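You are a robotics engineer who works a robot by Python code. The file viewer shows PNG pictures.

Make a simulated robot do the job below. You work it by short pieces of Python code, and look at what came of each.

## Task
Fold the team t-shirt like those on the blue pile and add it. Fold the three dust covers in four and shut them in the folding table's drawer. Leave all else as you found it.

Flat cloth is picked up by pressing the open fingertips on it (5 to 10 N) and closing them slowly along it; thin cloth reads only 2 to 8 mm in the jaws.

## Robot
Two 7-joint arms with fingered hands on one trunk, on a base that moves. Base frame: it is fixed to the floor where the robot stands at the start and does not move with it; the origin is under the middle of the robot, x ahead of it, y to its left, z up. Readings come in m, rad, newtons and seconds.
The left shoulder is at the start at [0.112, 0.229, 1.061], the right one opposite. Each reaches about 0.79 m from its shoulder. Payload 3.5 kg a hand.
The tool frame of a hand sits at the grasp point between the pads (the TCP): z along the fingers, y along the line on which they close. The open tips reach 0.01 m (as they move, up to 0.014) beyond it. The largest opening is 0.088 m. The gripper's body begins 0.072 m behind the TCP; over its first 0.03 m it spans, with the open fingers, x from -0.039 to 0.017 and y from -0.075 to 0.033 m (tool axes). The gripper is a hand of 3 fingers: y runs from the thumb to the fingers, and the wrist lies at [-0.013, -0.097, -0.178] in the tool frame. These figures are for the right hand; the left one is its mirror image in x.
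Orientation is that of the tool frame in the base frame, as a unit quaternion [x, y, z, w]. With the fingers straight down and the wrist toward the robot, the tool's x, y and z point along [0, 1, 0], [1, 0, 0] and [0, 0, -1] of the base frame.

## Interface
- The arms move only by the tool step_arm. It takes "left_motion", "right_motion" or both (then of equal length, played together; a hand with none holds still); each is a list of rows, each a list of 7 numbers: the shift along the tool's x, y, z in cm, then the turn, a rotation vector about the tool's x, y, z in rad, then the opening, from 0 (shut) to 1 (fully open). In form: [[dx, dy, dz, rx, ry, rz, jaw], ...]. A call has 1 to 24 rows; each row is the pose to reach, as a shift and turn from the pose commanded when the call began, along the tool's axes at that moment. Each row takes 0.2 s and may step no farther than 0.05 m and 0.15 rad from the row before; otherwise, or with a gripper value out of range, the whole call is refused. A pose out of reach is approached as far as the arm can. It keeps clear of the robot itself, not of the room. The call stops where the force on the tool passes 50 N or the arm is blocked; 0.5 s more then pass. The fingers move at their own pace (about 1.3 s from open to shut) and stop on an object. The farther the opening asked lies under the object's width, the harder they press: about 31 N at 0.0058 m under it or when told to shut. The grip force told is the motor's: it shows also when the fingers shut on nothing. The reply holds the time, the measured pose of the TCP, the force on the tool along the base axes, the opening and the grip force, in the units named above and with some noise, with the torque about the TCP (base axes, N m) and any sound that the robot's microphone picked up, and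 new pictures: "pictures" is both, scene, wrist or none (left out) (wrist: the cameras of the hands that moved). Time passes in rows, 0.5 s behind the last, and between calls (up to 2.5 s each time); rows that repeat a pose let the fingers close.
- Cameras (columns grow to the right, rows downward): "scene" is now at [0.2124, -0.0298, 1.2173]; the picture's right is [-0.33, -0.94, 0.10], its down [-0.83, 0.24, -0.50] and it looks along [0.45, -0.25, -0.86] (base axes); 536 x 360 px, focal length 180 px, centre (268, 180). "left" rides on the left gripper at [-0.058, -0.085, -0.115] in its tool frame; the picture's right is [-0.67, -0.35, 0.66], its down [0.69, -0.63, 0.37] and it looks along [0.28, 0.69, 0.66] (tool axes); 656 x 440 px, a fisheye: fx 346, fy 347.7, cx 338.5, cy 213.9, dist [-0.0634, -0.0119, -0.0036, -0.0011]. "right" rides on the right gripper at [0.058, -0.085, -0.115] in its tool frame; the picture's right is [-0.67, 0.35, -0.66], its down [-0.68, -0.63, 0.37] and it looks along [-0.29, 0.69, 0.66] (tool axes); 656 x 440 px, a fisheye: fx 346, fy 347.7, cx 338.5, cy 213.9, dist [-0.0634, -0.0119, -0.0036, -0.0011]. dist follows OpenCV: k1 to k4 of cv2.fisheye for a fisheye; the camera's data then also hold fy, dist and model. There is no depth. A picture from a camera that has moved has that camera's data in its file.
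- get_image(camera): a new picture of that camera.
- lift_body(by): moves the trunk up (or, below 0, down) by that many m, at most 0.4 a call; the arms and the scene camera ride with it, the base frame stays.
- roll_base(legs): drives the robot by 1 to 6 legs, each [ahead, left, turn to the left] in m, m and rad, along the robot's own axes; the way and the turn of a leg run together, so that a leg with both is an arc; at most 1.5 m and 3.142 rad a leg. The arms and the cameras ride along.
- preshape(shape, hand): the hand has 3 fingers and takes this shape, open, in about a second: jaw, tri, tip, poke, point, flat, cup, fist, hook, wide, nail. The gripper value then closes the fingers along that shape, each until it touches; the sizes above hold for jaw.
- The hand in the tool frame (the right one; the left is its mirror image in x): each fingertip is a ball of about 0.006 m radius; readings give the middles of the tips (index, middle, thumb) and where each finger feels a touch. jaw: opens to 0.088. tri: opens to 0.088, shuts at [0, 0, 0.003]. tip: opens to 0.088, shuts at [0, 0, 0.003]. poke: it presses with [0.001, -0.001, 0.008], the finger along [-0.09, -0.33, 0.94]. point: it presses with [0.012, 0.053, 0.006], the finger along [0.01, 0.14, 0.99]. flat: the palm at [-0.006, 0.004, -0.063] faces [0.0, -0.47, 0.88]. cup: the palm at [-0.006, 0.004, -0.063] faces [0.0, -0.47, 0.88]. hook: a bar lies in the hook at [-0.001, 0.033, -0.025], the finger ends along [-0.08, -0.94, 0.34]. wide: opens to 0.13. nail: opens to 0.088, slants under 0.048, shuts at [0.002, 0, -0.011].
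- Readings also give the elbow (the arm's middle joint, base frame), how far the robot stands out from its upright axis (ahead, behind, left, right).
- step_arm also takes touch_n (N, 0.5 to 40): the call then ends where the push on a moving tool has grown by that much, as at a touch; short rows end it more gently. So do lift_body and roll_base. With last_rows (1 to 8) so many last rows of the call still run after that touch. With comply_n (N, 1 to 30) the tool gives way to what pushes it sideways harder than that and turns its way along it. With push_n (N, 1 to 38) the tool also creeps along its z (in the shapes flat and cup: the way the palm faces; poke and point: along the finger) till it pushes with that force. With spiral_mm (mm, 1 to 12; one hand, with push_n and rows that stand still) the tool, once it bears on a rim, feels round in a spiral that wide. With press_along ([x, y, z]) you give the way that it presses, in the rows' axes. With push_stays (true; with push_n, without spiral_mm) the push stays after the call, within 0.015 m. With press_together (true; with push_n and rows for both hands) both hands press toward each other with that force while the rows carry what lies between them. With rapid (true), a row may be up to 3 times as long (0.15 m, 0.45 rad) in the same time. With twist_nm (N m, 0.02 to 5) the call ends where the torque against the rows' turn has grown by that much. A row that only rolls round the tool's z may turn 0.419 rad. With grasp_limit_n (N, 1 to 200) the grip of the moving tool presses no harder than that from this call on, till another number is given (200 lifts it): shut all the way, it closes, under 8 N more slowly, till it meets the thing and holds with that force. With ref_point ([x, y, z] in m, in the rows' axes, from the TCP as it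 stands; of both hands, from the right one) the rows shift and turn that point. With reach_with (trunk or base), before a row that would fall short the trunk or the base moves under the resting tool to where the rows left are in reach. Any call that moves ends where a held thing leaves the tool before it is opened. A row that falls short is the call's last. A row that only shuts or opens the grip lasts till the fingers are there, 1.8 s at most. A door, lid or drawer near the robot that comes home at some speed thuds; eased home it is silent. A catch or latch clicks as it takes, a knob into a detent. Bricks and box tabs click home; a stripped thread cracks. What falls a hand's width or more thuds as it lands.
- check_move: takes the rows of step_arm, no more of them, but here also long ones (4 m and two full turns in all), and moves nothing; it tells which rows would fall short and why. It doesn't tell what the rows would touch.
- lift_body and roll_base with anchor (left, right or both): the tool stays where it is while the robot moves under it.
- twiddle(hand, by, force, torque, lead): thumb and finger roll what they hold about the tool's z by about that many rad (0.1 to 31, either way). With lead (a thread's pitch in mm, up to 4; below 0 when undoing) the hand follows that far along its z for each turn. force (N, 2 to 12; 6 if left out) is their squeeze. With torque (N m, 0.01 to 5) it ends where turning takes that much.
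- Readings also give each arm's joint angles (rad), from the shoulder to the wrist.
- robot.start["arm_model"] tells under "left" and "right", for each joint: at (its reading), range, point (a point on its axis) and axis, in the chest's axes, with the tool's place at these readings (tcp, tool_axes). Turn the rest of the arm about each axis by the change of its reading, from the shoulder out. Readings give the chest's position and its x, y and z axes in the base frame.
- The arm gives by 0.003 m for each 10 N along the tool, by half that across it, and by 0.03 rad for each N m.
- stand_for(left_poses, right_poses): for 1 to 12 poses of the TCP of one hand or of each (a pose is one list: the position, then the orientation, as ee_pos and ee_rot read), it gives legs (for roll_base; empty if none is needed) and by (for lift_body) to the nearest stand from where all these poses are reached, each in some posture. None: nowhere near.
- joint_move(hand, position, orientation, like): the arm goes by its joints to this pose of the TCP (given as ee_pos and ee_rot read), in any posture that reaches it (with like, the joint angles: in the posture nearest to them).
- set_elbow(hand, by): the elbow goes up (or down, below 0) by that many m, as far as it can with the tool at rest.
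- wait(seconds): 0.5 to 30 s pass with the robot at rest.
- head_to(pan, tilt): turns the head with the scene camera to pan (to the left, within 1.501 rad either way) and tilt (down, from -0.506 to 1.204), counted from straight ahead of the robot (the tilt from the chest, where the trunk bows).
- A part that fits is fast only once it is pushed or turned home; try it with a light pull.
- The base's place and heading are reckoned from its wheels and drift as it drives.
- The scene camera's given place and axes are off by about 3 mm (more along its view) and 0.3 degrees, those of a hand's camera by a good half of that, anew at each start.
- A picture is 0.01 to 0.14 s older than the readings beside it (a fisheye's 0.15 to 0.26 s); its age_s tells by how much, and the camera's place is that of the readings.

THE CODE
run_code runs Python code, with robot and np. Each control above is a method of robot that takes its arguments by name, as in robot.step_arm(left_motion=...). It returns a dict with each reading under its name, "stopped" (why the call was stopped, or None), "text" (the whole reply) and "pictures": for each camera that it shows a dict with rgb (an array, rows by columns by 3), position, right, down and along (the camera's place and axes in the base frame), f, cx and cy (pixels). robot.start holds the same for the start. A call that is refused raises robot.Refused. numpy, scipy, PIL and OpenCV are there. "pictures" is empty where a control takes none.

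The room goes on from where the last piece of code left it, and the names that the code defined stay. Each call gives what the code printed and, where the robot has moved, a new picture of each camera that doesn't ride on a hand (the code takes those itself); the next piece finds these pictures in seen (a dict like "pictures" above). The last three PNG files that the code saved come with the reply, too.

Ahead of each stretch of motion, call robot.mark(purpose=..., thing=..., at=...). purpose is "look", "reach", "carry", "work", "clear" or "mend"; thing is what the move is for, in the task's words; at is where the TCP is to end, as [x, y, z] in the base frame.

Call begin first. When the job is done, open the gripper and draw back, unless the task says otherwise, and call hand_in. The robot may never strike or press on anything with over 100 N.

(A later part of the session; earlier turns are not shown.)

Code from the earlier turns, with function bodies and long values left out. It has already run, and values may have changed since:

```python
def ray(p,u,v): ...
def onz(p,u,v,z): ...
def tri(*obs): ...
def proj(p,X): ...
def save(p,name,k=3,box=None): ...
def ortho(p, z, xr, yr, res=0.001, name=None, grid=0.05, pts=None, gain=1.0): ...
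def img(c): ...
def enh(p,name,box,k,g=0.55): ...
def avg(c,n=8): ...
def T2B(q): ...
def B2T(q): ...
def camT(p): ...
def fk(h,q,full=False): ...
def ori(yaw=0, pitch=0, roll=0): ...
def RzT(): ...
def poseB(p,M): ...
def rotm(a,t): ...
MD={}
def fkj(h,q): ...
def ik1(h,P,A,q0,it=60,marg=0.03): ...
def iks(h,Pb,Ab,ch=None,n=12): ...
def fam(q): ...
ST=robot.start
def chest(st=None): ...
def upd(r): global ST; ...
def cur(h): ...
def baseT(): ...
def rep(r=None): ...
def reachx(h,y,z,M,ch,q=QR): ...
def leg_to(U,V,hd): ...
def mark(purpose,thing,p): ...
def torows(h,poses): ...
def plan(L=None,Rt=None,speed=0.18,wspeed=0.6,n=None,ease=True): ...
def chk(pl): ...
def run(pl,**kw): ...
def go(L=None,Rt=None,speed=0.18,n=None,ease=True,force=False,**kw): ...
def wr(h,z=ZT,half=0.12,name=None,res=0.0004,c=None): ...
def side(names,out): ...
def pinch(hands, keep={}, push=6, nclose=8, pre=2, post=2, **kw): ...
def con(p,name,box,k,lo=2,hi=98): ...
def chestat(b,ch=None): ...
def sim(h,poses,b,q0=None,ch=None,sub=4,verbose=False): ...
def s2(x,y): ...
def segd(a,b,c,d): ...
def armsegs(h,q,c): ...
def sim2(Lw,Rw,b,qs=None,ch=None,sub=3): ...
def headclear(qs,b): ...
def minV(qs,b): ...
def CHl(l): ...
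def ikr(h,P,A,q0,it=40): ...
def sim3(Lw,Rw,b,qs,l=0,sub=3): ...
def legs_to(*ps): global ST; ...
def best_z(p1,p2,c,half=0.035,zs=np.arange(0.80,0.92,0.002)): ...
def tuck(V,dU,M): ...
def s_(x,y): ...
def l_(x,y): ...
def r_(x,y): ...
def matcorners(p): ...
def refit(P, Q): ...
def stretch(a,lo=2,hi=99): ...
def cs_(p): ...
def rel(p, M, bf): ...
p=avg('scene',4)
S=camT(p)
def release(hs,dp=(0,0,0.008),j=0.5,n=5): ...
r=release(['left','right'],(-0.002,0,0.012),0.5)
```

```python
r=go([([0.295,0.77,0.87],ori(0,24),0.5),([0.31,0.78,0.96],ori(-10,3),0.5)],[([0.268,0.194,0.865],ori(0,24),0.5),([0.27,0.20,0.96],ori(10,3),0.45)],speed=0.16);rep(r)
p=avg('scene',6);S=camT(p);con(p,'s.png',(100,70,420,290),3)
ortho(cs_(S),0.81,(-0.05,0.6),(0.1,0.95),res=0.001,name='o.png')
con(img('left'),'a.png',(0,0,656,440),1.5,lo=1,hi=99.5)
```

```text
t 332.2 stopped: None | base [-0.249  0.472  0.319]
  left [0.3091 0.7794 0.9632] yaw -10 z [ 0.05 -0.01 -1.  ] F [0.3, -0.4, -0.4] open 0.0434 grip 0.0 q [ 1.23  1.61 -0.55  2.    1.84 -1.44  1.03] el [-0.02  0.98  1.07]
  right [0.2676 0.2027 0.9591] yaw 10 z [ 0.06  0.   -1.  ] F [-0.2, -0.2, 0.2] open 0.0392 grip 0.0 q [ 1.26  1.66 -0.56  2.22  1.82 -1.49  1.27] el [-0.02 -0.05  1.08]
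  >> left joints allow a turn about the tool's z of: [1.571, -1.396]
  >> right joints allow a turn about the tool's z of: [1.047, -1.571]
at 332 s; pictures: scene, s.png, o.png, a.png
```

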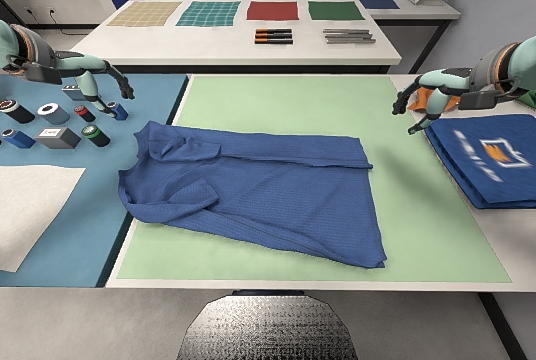

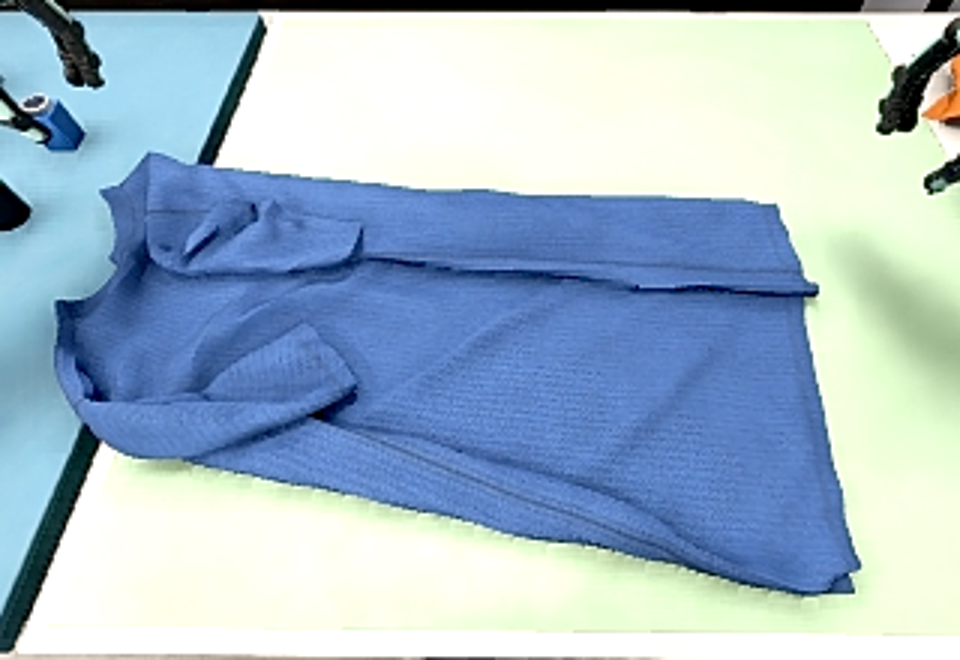

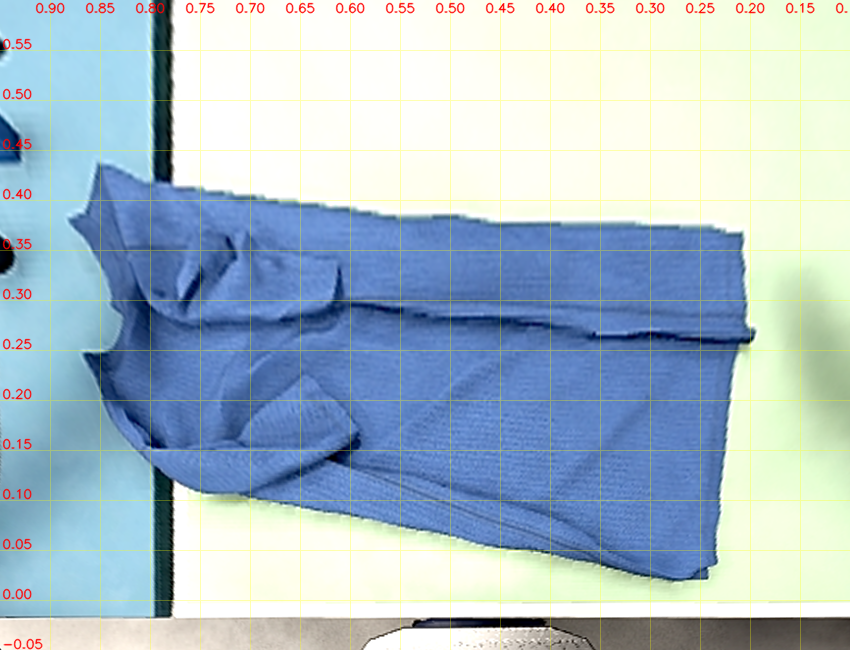

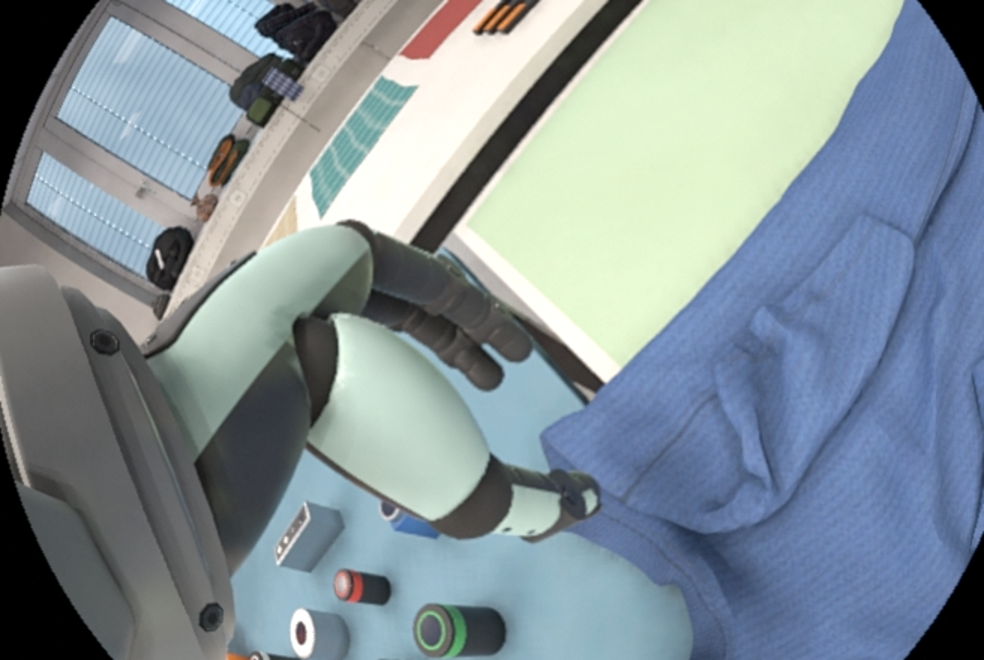

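```python
mark('reach','team t-shirt',[0.19,0.64,0.88])
bf=(-0.37,0.53,-15)
r=upd(robot.roll_base(legs=legs_to(bf)));rep(r)
r=go([([0.175,0.66,0.885],ori(-10),0.5)],[([0.035,0.24,0.875],ori(10),0.45)],speed=0.16);rep(r)
A=camT(avg('left',3));B=camT(avg('right',3));S2_=camT(avg('scene',4))
def wr2(P,h,z,c,half,name,res=0.0004):
    Pp,M=cur(h);tips=[Pp+M@np.array(t) for t in ST[h+'_fingertips']]
    ortho(cs_(P),z,(c[0]-half,c[0]+half),(c[1]-half,c[1]+half),res=res,name=name,grid=0.02,pts=tips)
wr2(A,'left',0.82,(0.18,0.66),0.12,'a.jpg');wr2(B,'right',0.806,(0.06,0.28),0.12,'b.jpg');side(['a.jpg','b.jpg'],'a.png')
con(A,'l.png',(0,0,656,440),1.5,lo=1,hi=99.5);con(B,'r.png',(0,0,656,440),1.5,lo=1,hi=99.5)
print(best_z(A,S2_,(0.18,0.63),0.025))
```

```text
t 334.1 stopped: None | base [ -0.37    0.527 -15.037]
  left [0.2501 0.6789 0.9612] yaw -25 z [ 0.05 -0.02 -1.  ] F [0.4, 0.6, 0.2] open 0.0434 grip 0.0 q [ 1.23  1.61 -0.55  2.    1.84 -1.44  1.03] el [-0.01  0.96  1.06]
  right [0.0585 0.1332 0.9591] yaw -6 z [ 0.06 -0.01 -1.  ] F [0.4, -0.3, 0.2] open 0.0396 grip 0.0 q [ 1.26  1.66 -0.56  2.22  1.82 -1.48  1.28] el [-0.29 -0.03  1.07]
t 335.8 stopped: None | base [ -0.369   0.527 -15.037]
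  left [0.1735 0.6596 0.8859] yaw -10 z [ 0. -0. -1.] F [0.0, 0.2, 0.4] open 0.0434 grip 0.1 q [ 1.19  1.61 -0.69  2.37  1.62 -1.62  1.73] el [-0.01  0.96  1.06]
  right [0.0335 0.2385 0.8737] yaw 10 z [-0.   -0.01 -1.  ] F [0.2, 0.9, 0.1] open 0.0396 grip 0.0 q [ 1.23  1.4  -0.7   2.43  1.61 -1.53  1.38] el [-0.22 -0.02  1.02]
  >> left joints allow a turn about the tool's z of: [2.094, -0.698]
  >> right joints allow a turn about the tool's z of: [1.047, -1.92]
(0.83, 0.89)
at 336 s; pictures: scene, a.png, l.png, r.png
```

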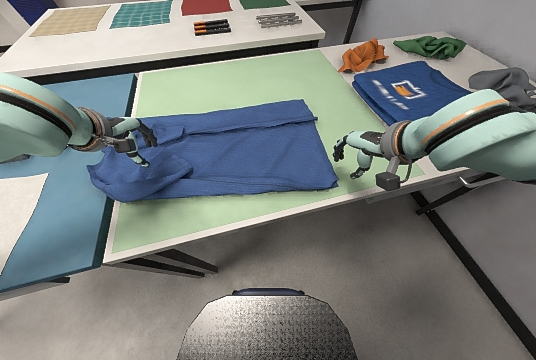

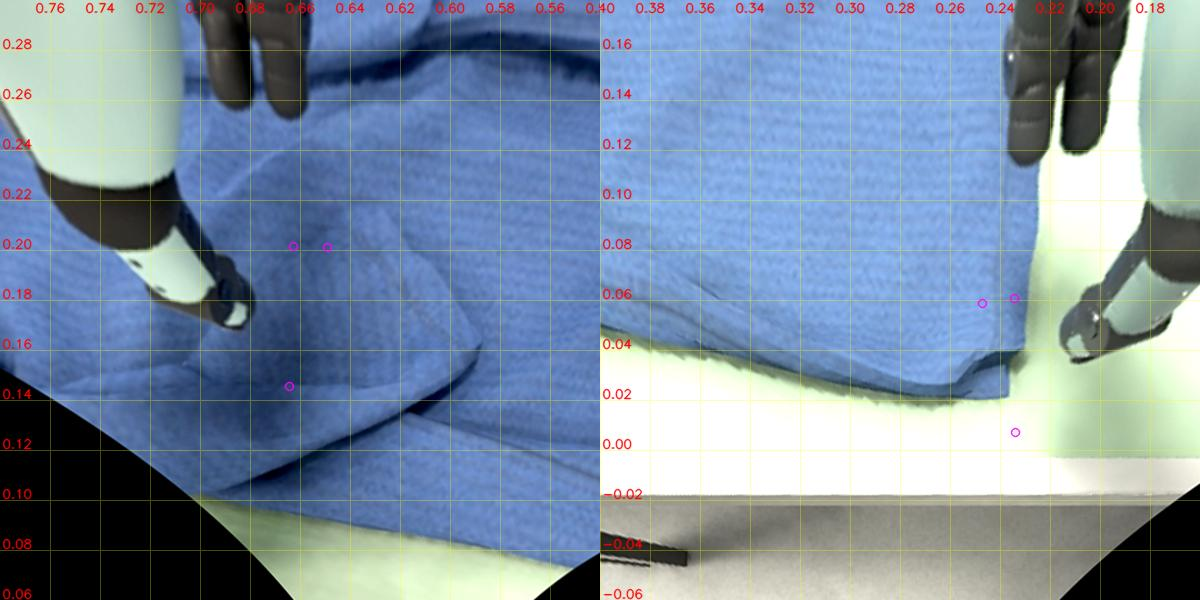

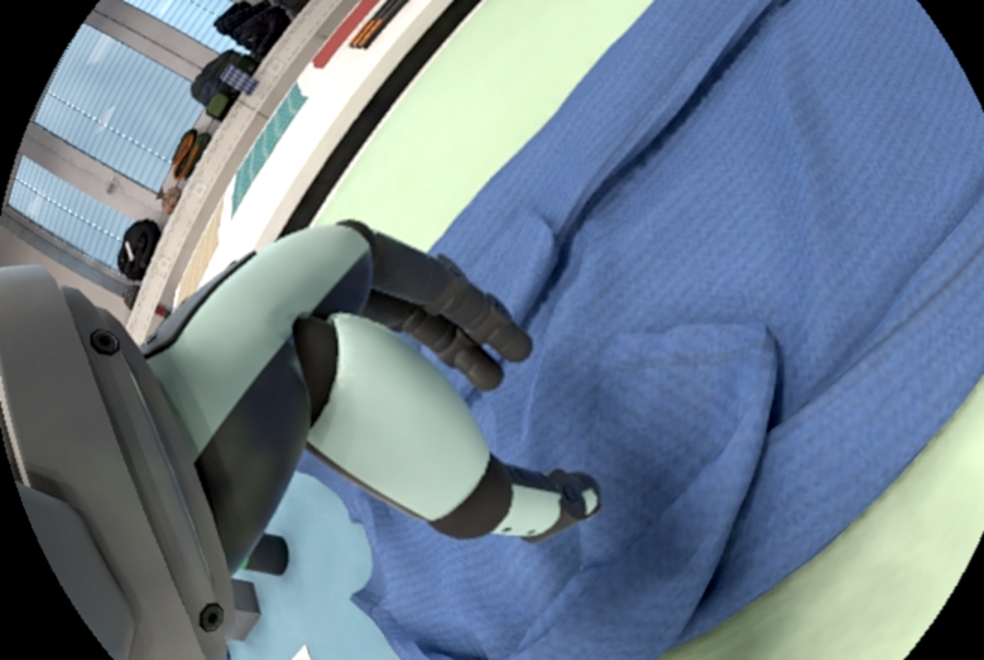

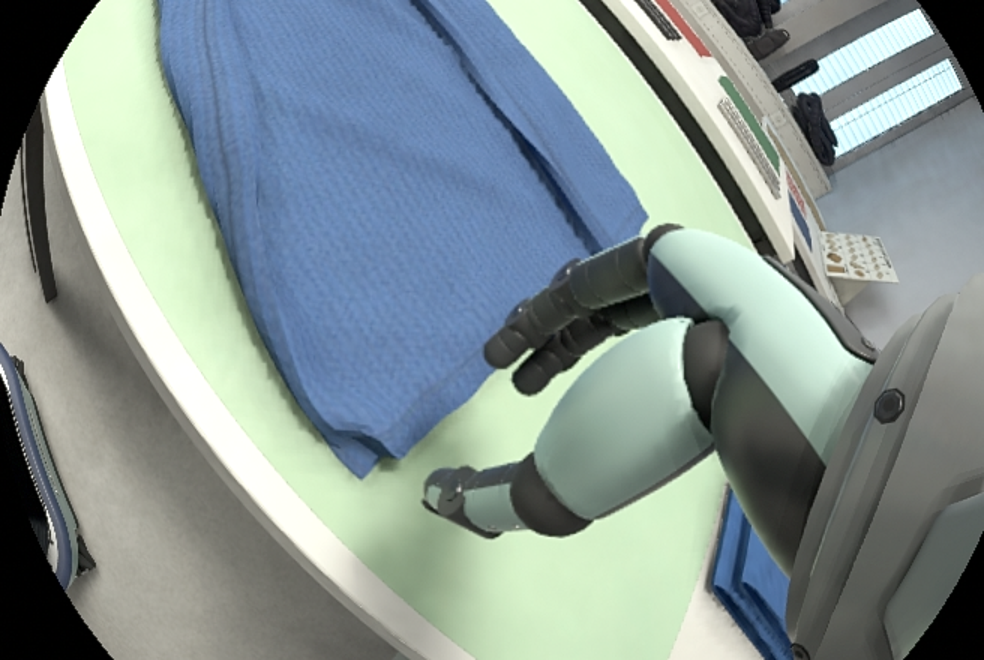

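```python
mark('reach','team t-shirt',[0.171,0.633,0.818])
r=go([([0.171,0.637,0.85],ori(-10),0.45),([0.171,0.633,0.82],ori(-10),0.45)],[([0.035,0.255,0.845],ori(8),0.45),([0.035,0.257,0.816],ori(8),0.45)],speed=0.1);rep(r)
r=pinch(['left','right'],{'left':0,'right':0.8},push=5,nclose=7,pre=3);rep(r)
A=img('left');B=img('right')
con(A,'a.png',(200,60,656,440),2,lo=1,hi=99.5);con(B,'b.png',(0,60,456,440),2,lo=1,hi=99.5)
```

```text
t 337.3 stopped: None | base [ -0.369   0.527 -15.037]
  left [0.172  0.6339 0.8181] yaw -10 z [-0. -0. -1.] F [0.9, -0.6, -0.1] open 0.0394 grip 0.0 q [ 1.1   1.44 -0.8   2.37  1.37 -1.65  1.84] el [0.01 0.94 1.  ]
  right [0.035  0.2589 0.818 ] yaw 8 z [-0.  0. -1.] F [-0.8, 0.2, -0.8] open 0.0396 grip 0.1 q [ 1.14  1.27 -0.82  2.45  1.37 -1.57  1.51] el [-0.21 -0.02  0.97]
  >> left joints allow a turn about the tool's z of: [2.443, -0.698]
  >> right joints allow a turn about the tool's z of: [0.873, -2.443]
t 340.3 stopped: None | base [ -0.369   0.527 -15.037]
  left [0.1723 0.6331 0.8157] yaw -10 z [ 0. -0. -1.] F [-0.3, -1.8, 5.4] open 0.0057 grip 31.0 q [ 1.09  1.43 -0.81  2.37  1.35 -1.64  1.84] el [0.01 0.95 1.  ]
  right [0.0495 0.2606 0.8113] yaw 8 z [ 0.  0. -1.] F [-1.1, -0.7, 8.3] open 0.0075 grip 31.5 q [ 1.14  1.22 -0.83  2.39  1.34 -1.56  1.48] el [-0.2  -0.01  0.97]
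  >> left joints allow a turn about the tool's z of: [2.618, -0.698]
  >> right joints allow a turn about the tool's z of: [0.873, -2.443]
at 341 s; pictures: scene, a.png, b.png
```

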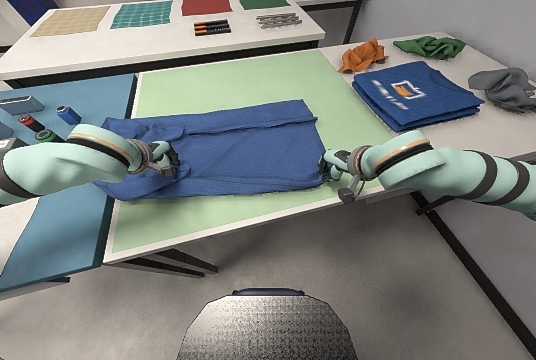

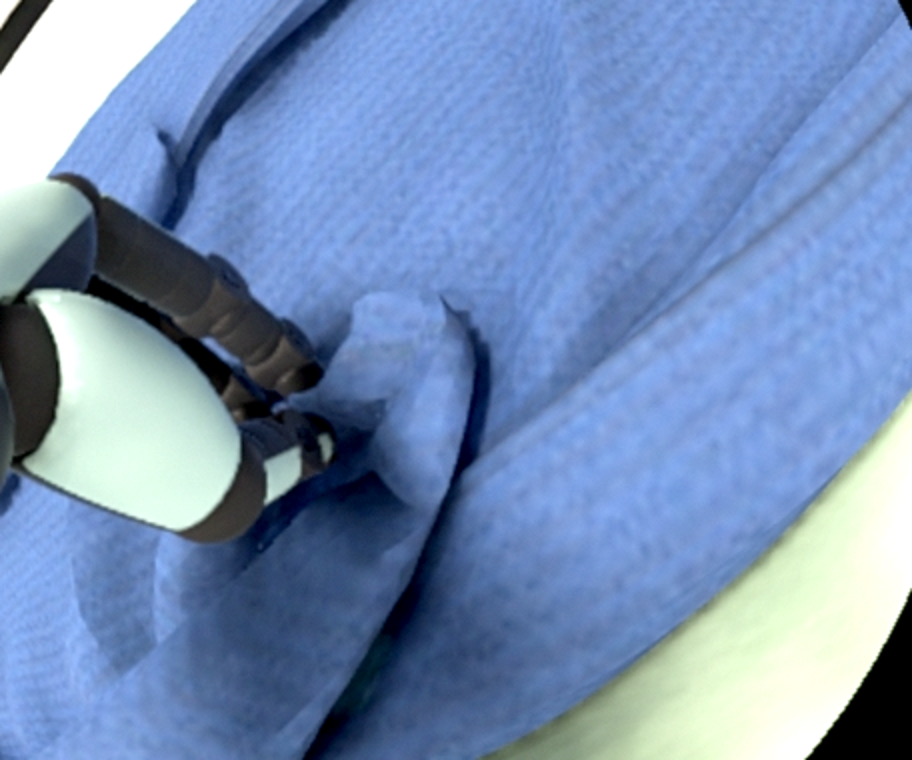

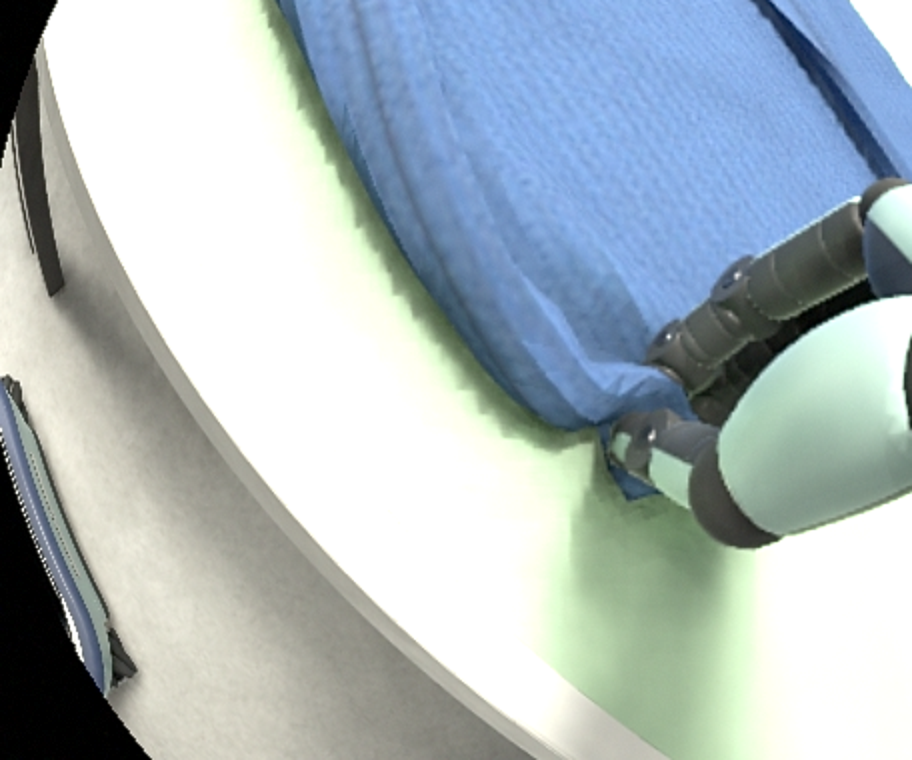

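```python
mark('work','team t-shirt',[0.22,0.70,0.91])
r=go([([0.18,0.655,0.86],ori(-10)),([0.22,0.705,0.915],ori(-10,-5))],[([0.062,0.255,0.845],ori(8)),([0.10,0.243,0.872],ori(5,-8))],speed=0.1);rep(r)
p=avg('scene',3);con(p,'s.png',(60,70,380,250),3)
con(img('left'),'a.png',(0,0,656,440),1.5,lo=1,hi=99.5)
```

```text
t 342.9 stopped: None | base [ -0.369   0.527 -15.037]
  left [0.2174 0.7066 0.9113] yaw -10 z [-0.09  0.02 -1.  ] F [-0.7, -0.5, 0.5] open 0.0038 grip 30.9 q [ 1.2   1.68 -0.65  2.12  1.82 -1.56  1.4 ] el [-0.03  0.97  1.07]
  right [0.1009 0.2453 0.8699] yaw 5 z [-0.14 -0.01 -0.99] F [0.2, 0.8, -0.9] open 0.0043 grip 30.8 q [ 1.43  1.17 -0.86  2.1   1.74 -1.72  1.42] el [-0.15  0.01  1.01]
  >> left joints allow a turn about the tool's z of: [1.745, -1.047]
  >> right joints allow a turn about the tool's z of: [1.92, -1.745]
at 344 s; pictures: scene, s.png, a.png
```

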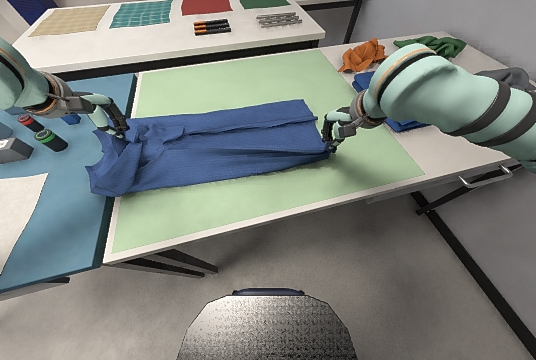

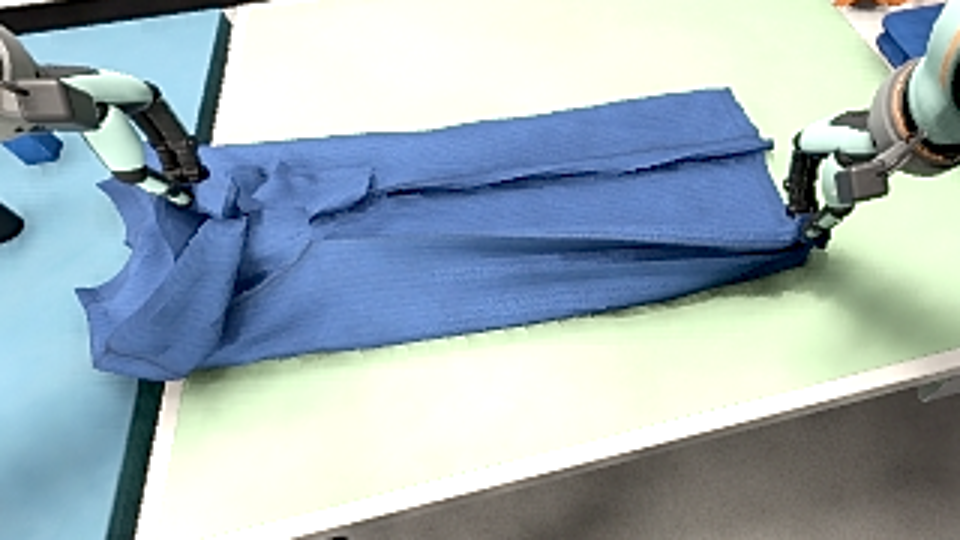

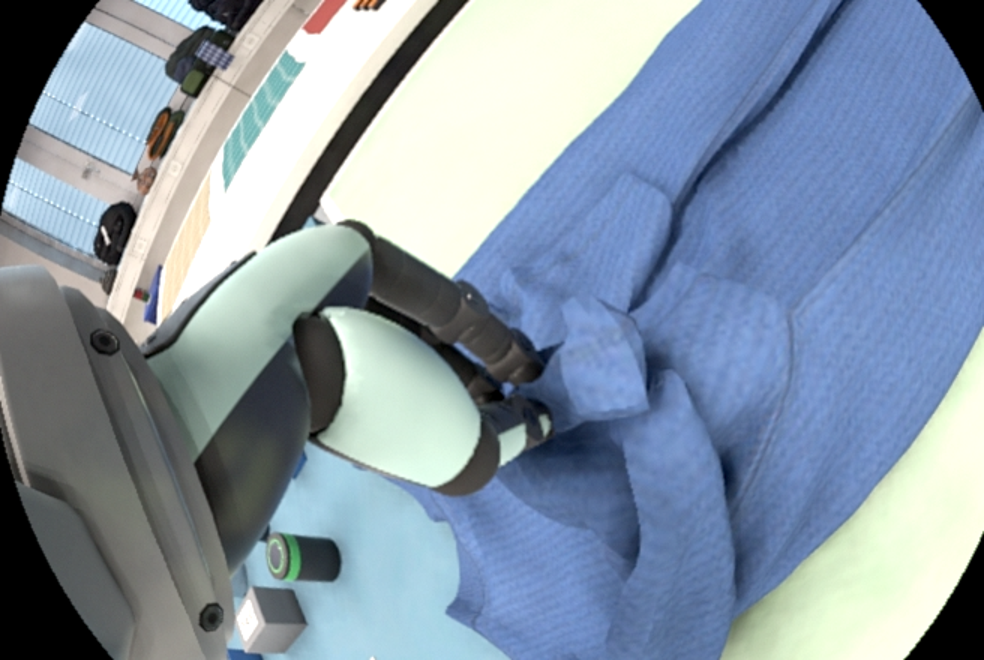

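```python
mark('work','team t-shirt',[0.33,0.752,0.845])
r=go([([0.28,0.737,0.89],ori(-10,-12)),([0.33,0.752,0.846],ori(-10,-20))],[([0.15,0.236,0.856],ori(3,-20)),([0.185,0.232,0.826],ori(0,-30))],speed=0.09);rep(r)
p=avg('scene',4);S=camT(p);con(p,'s.png',(60,70,380,250),3)
ortho(cs_(S),0.81,(-0.05,0.6),(0.1,0.95),res=0.001,name='o.png')
con(img('left'),'a.png',(0,0,656,440),1.5,lo=1,hi=99.5)
```

```text
t 345.8 stopped: None | base [ -0.369   0.527 -15.037]
  left [0.3323 0.7515 0.8456] yaw -10 z [-0.34  0.06 -0.94] F [-2.9, -3.7, -0.3] open 0.0034 grip 30.9 q [ 1.31  1.3  -0.77  1.36  1.9  -1.74  0.96] el [0.05 0.91 1.01]
  right [0.1852 0.2319 0.8268] yaw 0 z [-0.5   0.   -0.87] F [1.5, 3.6, -0.3] open 0.0031 grip 30.7 q [ 1.61  0.82 -1.04  1.35  2.   -1.92  1.2 ] el [-0.07  0.08  1.01]
  >> left joints allow a turn about the tool's z of: [1.222, -1.92]
  >> right joints allow a turn about the tool's z of: [1.571, -1.222]
at 347 s; pictures: scene, s.png, o.png, a.png
```

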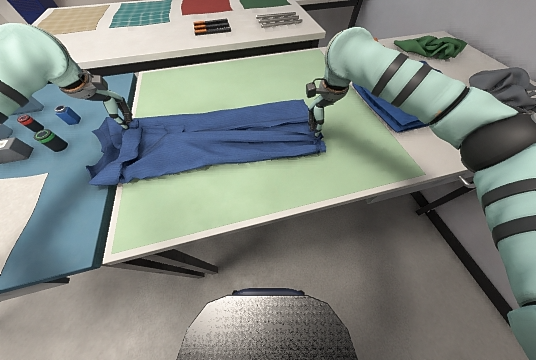

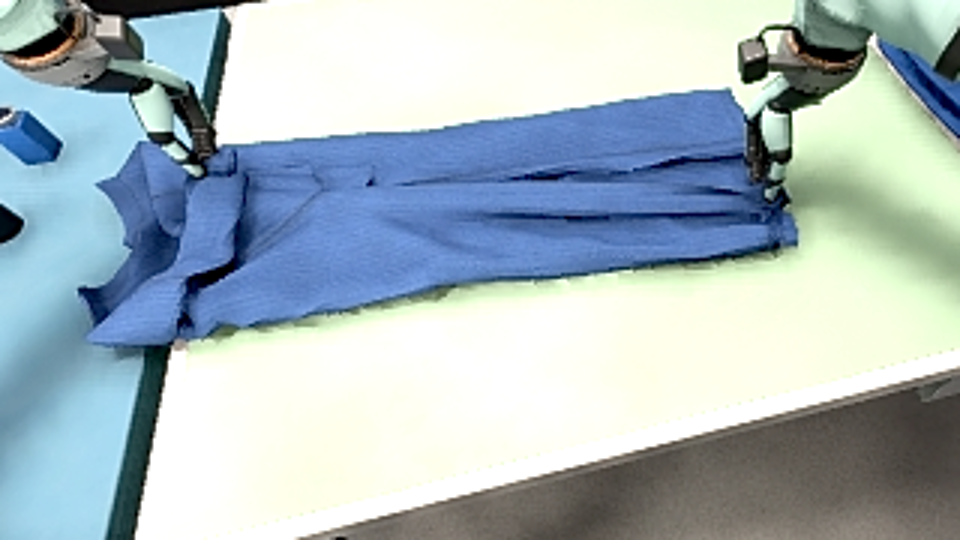

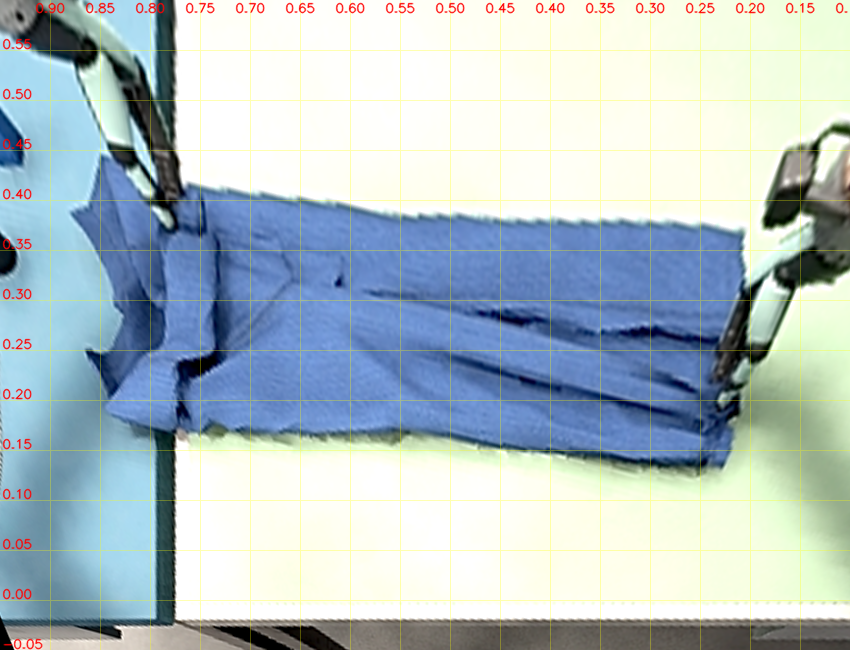

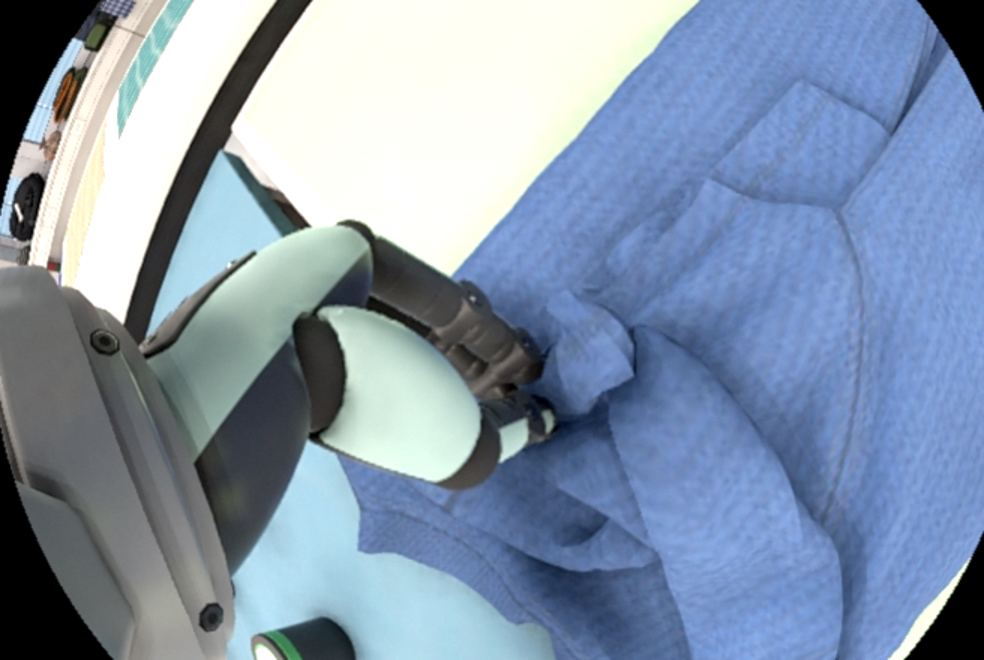

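```python
mark('work','team t-shirt',[0.285,0.738,0.845])
r=go([([0.275,0.735,0.90],ori(-10,-12)),([0.215,0.712,0.915],ori(-10,-5)),([0.25,0.725,0.88],ori(-10,-12)),([0.283,0.738,0.843],ori(-10,-20))],
     [([0.14,0.238,0.865],ori(3,-20)),([0.098,0.242,0.868],ori(3,-12)),([0.13,0.238,0.852],ori(3,-20)),([0.163,0.236,0.825],ori(0,-30))],speed=0.1);rep(r)
p=avg('scene',4);S=camT(p);con(p,'s.png',(60,70,380,250),3)
ortho(cs_(S),0.81,(-0.05,0.6),(0.1,0.95),res=0.001,name='o.png')
con(img('left'),'a.png',(0,0,656,440),1.5,lo=1,hi=99.5)
```

```text
t 349.8 stopped: None | base [ -0.369   0.527 -15.037]
  left [0.2843 0.7398 0.8446] yaw -10 z [-0.33  0.06 -0.94] F [-0.5, -1.6, 0.1] open 0.0017 grip 31.3 q [ 1.23  1.42 -0.77  1.64  1.92 -1.69  1.12] el [0.03 0.93 1.02]
  right [0.1624 0.2356 0.8237] yaw -0 z [-0.5   0.   -0.86] F [0.4, 1.1, -0.1] open 0.0024 grip 31.3 q [ 1.58  0.87 -1.05  1.47  2.01 -1.92  1.28] el [-0.08  0.07  1.  ]
  >> left joints allow a turn about the tool's z of: [1.571, -1.92]
  >> right joints allow a turn about the tool's z of: [1.571, -1.571]
at 354 s; pictures: scene, s.png, o.png, a.png
```

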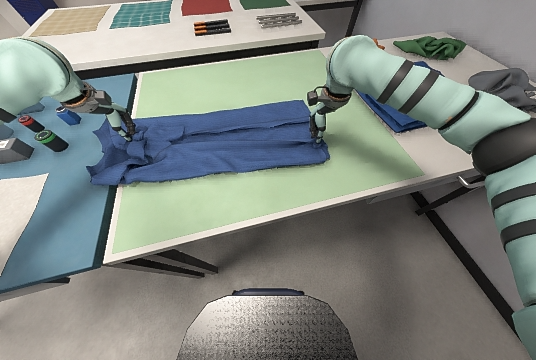

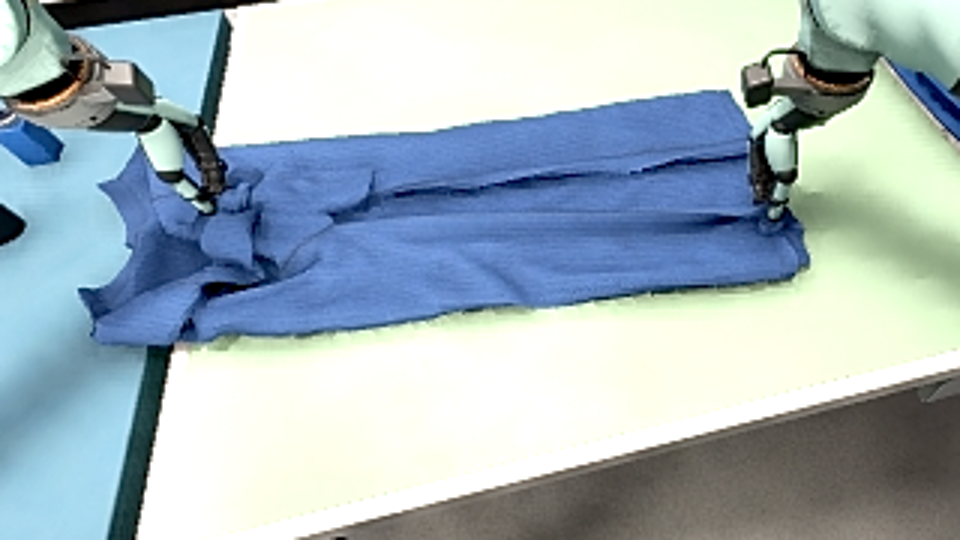

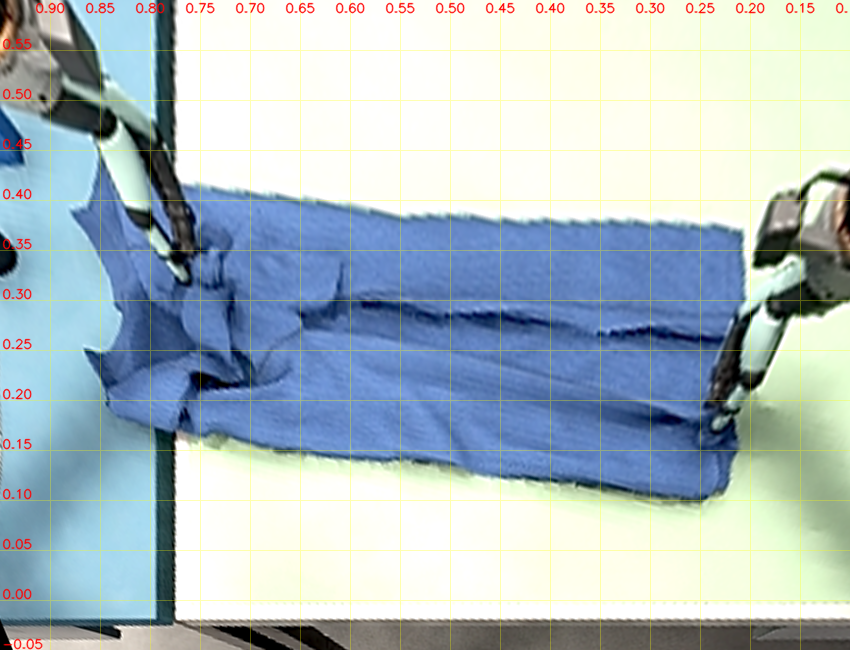

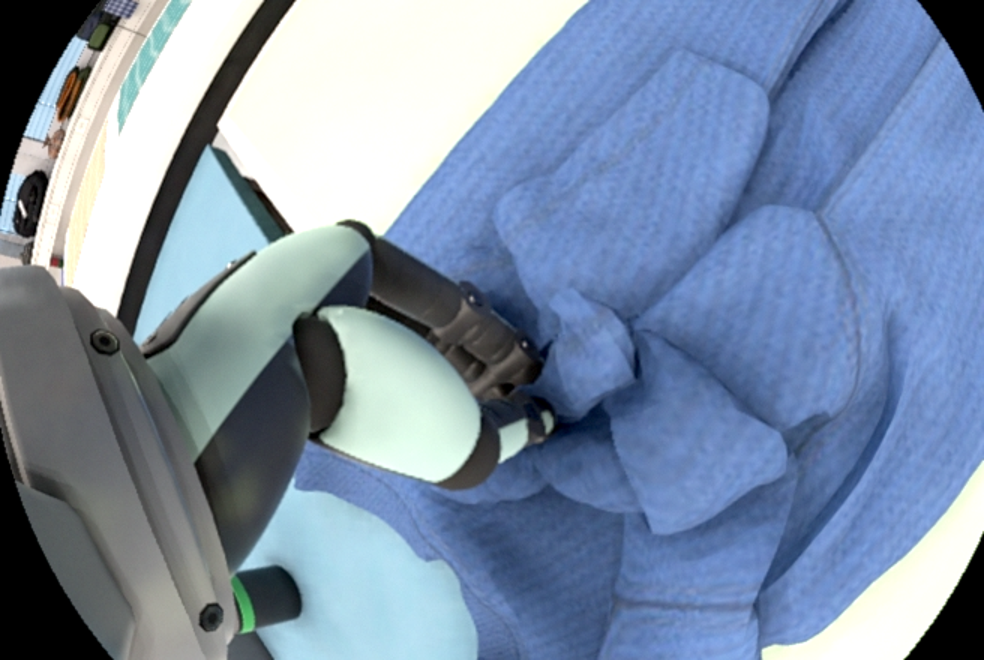

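```python
mark('work','team t-shirt',[0.335,0.712,0.838])
r=go([([0.335,0.712,0.838],ori(-10,-22))],[([0.168,0.236,0.824],ori(0,-30))],speed=0.06)
mark('clear','team t-shirt',[0.36,0.73,0.96])
r=release(['left','right'],{'left':(0.004,0,0.01),'right':(0.004,0,0.012)},0.55)
r=go([([0.352,0.715,0.88],ori(-10,-15),0.55),([0.35,0.76,0.97],ori(-20,0),0.5)],[([0.19,0.225,0.865],ori(0,-22),0.55),([0.15,0.13,0.97],ori(5,0),0.5)],speed=0.16);rep(r)
p=avg('scene',6);S=camT(p);con(p,'s.png',(60,70,380,250),3)
ortho(cs_(S),0.81,(-0.05,0.6),(-0.45,0.95),res=0.0012,name='o.png')
con(img('left'),'a.png',(0,0,656,440),1.5,lo=1,hi=99.5)
```

```text
t 361.4 stopped: None | base [ -0.369   0.527 -15.037]
  left [0.3493 0.76   0.971 ] yaw -20 z [-0.01  0.01 -1.  ] F [-0.2, 0.9, -0.5] open 0.0431 grip 0.0 q [ 1.33  1.46 -0.57  1.47  1.89 -1.58  0.72] el [0.03 0.93 1.05]
  right [0.1503 0.1319 0.971 ] yaw 5 z [-0. -0. -1.] F [0.6, 0.0, 0.3] open 0.0439 grip 0.0 q [ 1.46  1.32 -0.66  1.79  1.88 -1.64  0.96] el [-0.19 -0.01  1.04]
  >> left joints allow a turn about the tool's z of: [1.222, -1.745]
  >> right joints allow a turn about the tool's z of: [2.094, -1.396]
at 361 s; pictures: scene, s.png, o.png, a.png
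```

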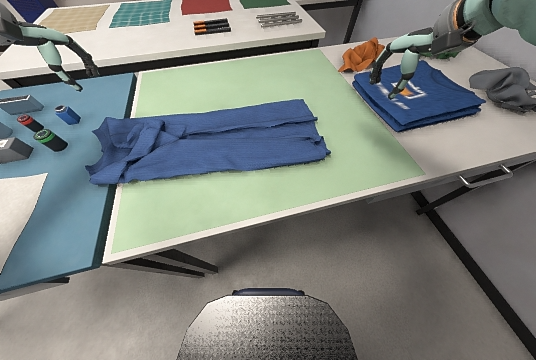

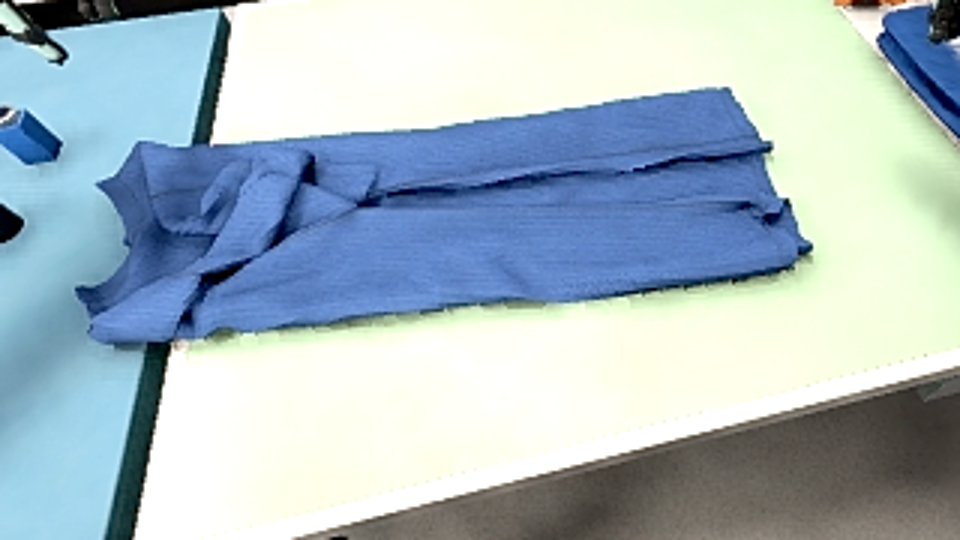

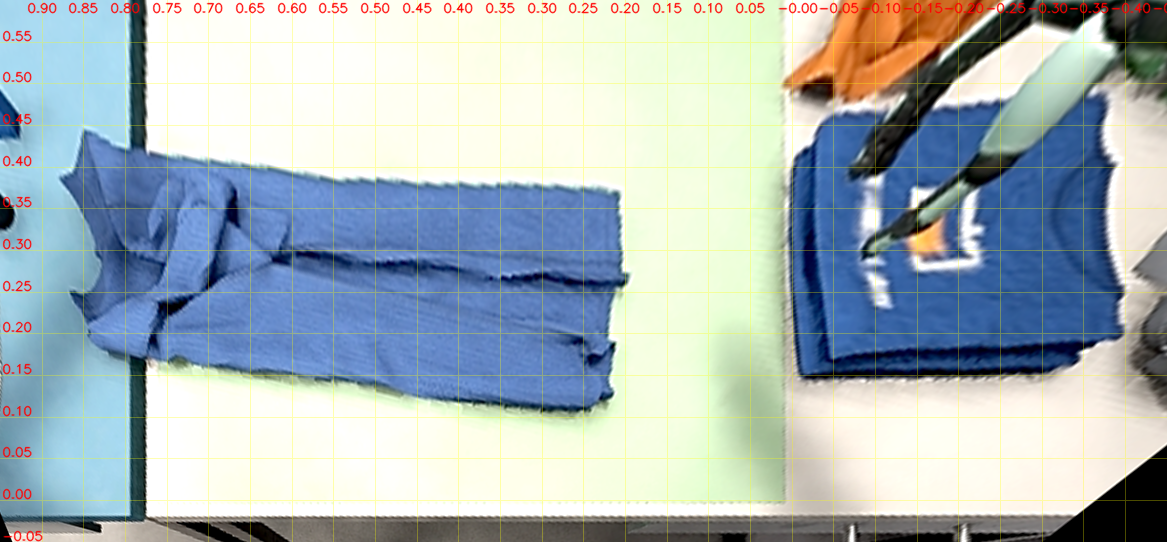

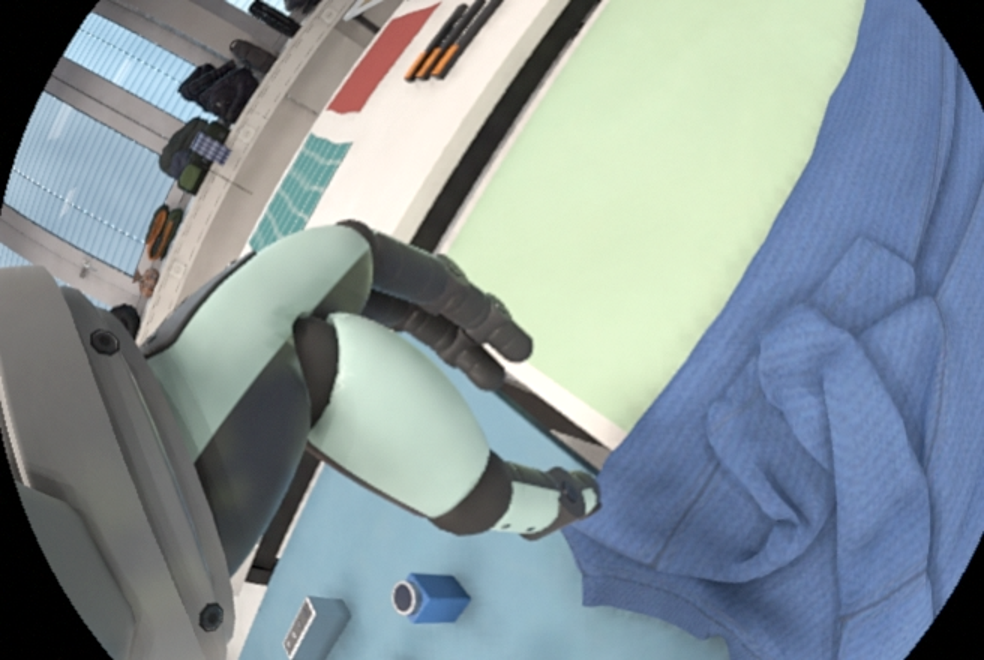

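```python
ortho(S,0.837,(0.05,0.55),(-0.45,0.1),res=0.0007,name='o.png',gain=1.3)
q0={h:np.array(ST[h+'_joint angles']) for h in('left','right')}
for hd in (-25,-35,-45):
  for Vb in (0.22,0.30,0.38):
    b=(-0.275,Vb,hd)
    Lw=[([0.345,0.225,0.815],ori(-90,0,0)),([0.37,0.05,0.98],ori(-90,-15,0))]
    Rw=[([0.135,0.23,0.815],ori(-70,0,0)),([0.16,0.05,0.98],ori(-70,-15,0))]
    o,q=sim3(Lw,Rw,b,q0,-0.01)
    b2=(-0.275,Vb-0.27,hd)
    Lw=[([0.37,-0.22,0.98],ori(-90,-15,0)),([0.40,-0.32,0.86],ori(-90,-30,0))]
    Rw=[([0.16,-0.22,0.98],ori(-70,-15,0)),([0.19,-0.32,0.86],ori(-70,-30,0))]
    o2,q2=sim3(Lw,Rw,b2,q,-0.01)
    print(b,o,o2,q2['left'].round(1),q2['right'].round(1))
print([(MD[h]['lo'].round(2),MD[h]['hi'].round(2)) for h in('left','right')])
```

```text
(-0.275, 0.22, -25) {'err': 0.0, 'clear': 0.03, 'el': 0.97, 'head': -0.028, 'minV': -0.19} {'err': 0.059, 'clear': 0.021, 'el': 1.02, 'head': 0.105, 'minV': -0.57} [ 2.   0.1 -0.3  0.1  1.1 -1.8 -0.3] [ 2.   0.8 -1.5  1.6  2.2 -1.8  2.6]
(-0.275, 0.3, -25) {'err': 0.003, 'clear': 0.023, 'el': 0.95, 'head': -0.008, 'minV': -0.17} {'err': 0.11, 'clear': 0.023, 'el': 1.02, 'head': 0.148, 'minV': -0.53} [ 2.   0.1 -0.4  0.1  1.1 -1.7 -0.2] [ 1.9  0.9 -1.4  1.6  2.2 -1.9  2.4]
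(-0.275, 0.38, -25) {'err': 0.05, 'clear': 0.039, 'el': 0.95, 'head': 0.032, 'minV': -0.15} {'err': 0.157, 'clear': 0.038, 'el': 1.06, 'head': 0.189, 'minV': -0.47} [ 1.8  0.1 -0.5  0.5  1.2 -1.7  0. ] [ 1.8  1.  -1.3  1.5  2.2 -1.9  2.2]
(-0.275, 0.22, -35) {'err': 0.026, 'clear': 0.011, 'el': 1.03, 'head': -0.012, 'minV': -0.17} {'err': 0.013, 'clear': 0.018, 'el': 1.03, 'head': 0.086, 'minV': -0.54} [ 1.9  0.3 -0.5  0.1  1.5 -1.9 -0.3] [ 2.   0.5 -1.4  1.4  2.2 -1.9  2.5]
(-0.275, 0.3, -35) {'err': 0.0, 'clear': 0.049, 'el': 0.98, 'head': 0.002, 'minV': -0.15} {'err': 0.062, 'clear': 0.027, 'el': 1.06, 'head': 0.129, 'minV': -0.5} [ 1.7  0.3 -0.3  0.5  1.2 -2.   0. ] [ 1.9  0.6 -1.3  1.3  2.2 -1.9  2.3]
(-0.275, 0.38, -35) {'err': 0.012, 'clear': 0.042, 'el': 0.96, 'head': 0.045, 'minV': -0.12} {'err': 0.119, 'clear': 0.037, 'el': 1.05, 'head': 0.176, 'minV': -0.43} [ 1.8  0.3 -0.4  0.5  1.2 -1.9  0.1] [ 1.8  0.7 -1.2  1.2  2.1 -2.   2.1]
(-0.275, 0.22, -45) {'err': 0.05, 'clear': -0.01, 'el': 1.08, 'head': 0.014, 'minV': -0.15} {'err': 0.0, 'clear': 0.05, 'el': 1.02, 'head': 0.063, 'minV': -0.5} [ 1.7  0.8 -0.9  0.8  2.1 -2.   0.2] [ 2.   0.2 -1.3  1.1  2.2 -2.   2.4]
(-0.275, 0.3, -45) {'err': 0.0, 'clear': 0.022, 'el': 1.04, 'head': 0.024, 'minV': -0.13} {'err': 0.03, 'clear': 0.035, 'el': 1.01, 'head': 0.107, 'minV': -0.45} [ 1.9  0.4 -0.3  0.1  1.2 -1.8 -0.2] [ 1.9  0.3 -1.2  1.   2.1 -2.   2.2]
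(-0.275, 0.38, -45) {'err': 0.0, 'clear': 0.067, 'el': 1.0, 'head': 0.068, 'minV': -0.09} {'err': 0.085, 'clear': 0.034, 'el': 1.02, 'head': 0.151, 'minV': -0.39} [ 1.9  0.4 -0.3  0.1  1.1 -1.7 -0.2] [ 1.9  0.3 -1.1  0.8  2.  -2.   1.9]
[(array([-1.15, -0.4 , -2.57,  0.03, -2.86, -2.86, -3.  ]), array([2.97, 2.57, 2.57, 2.51, 2.86, 2.86, 3.  ])), (array([-1.15, -0.4 , -2.57,  0.03, -2.86, -2.86, -3.  ]), array([2.97, 2.57, 2.57, 2.51, 2.86, 2.86, 3.  ]))]
at 361 s; pictures: o.png
```

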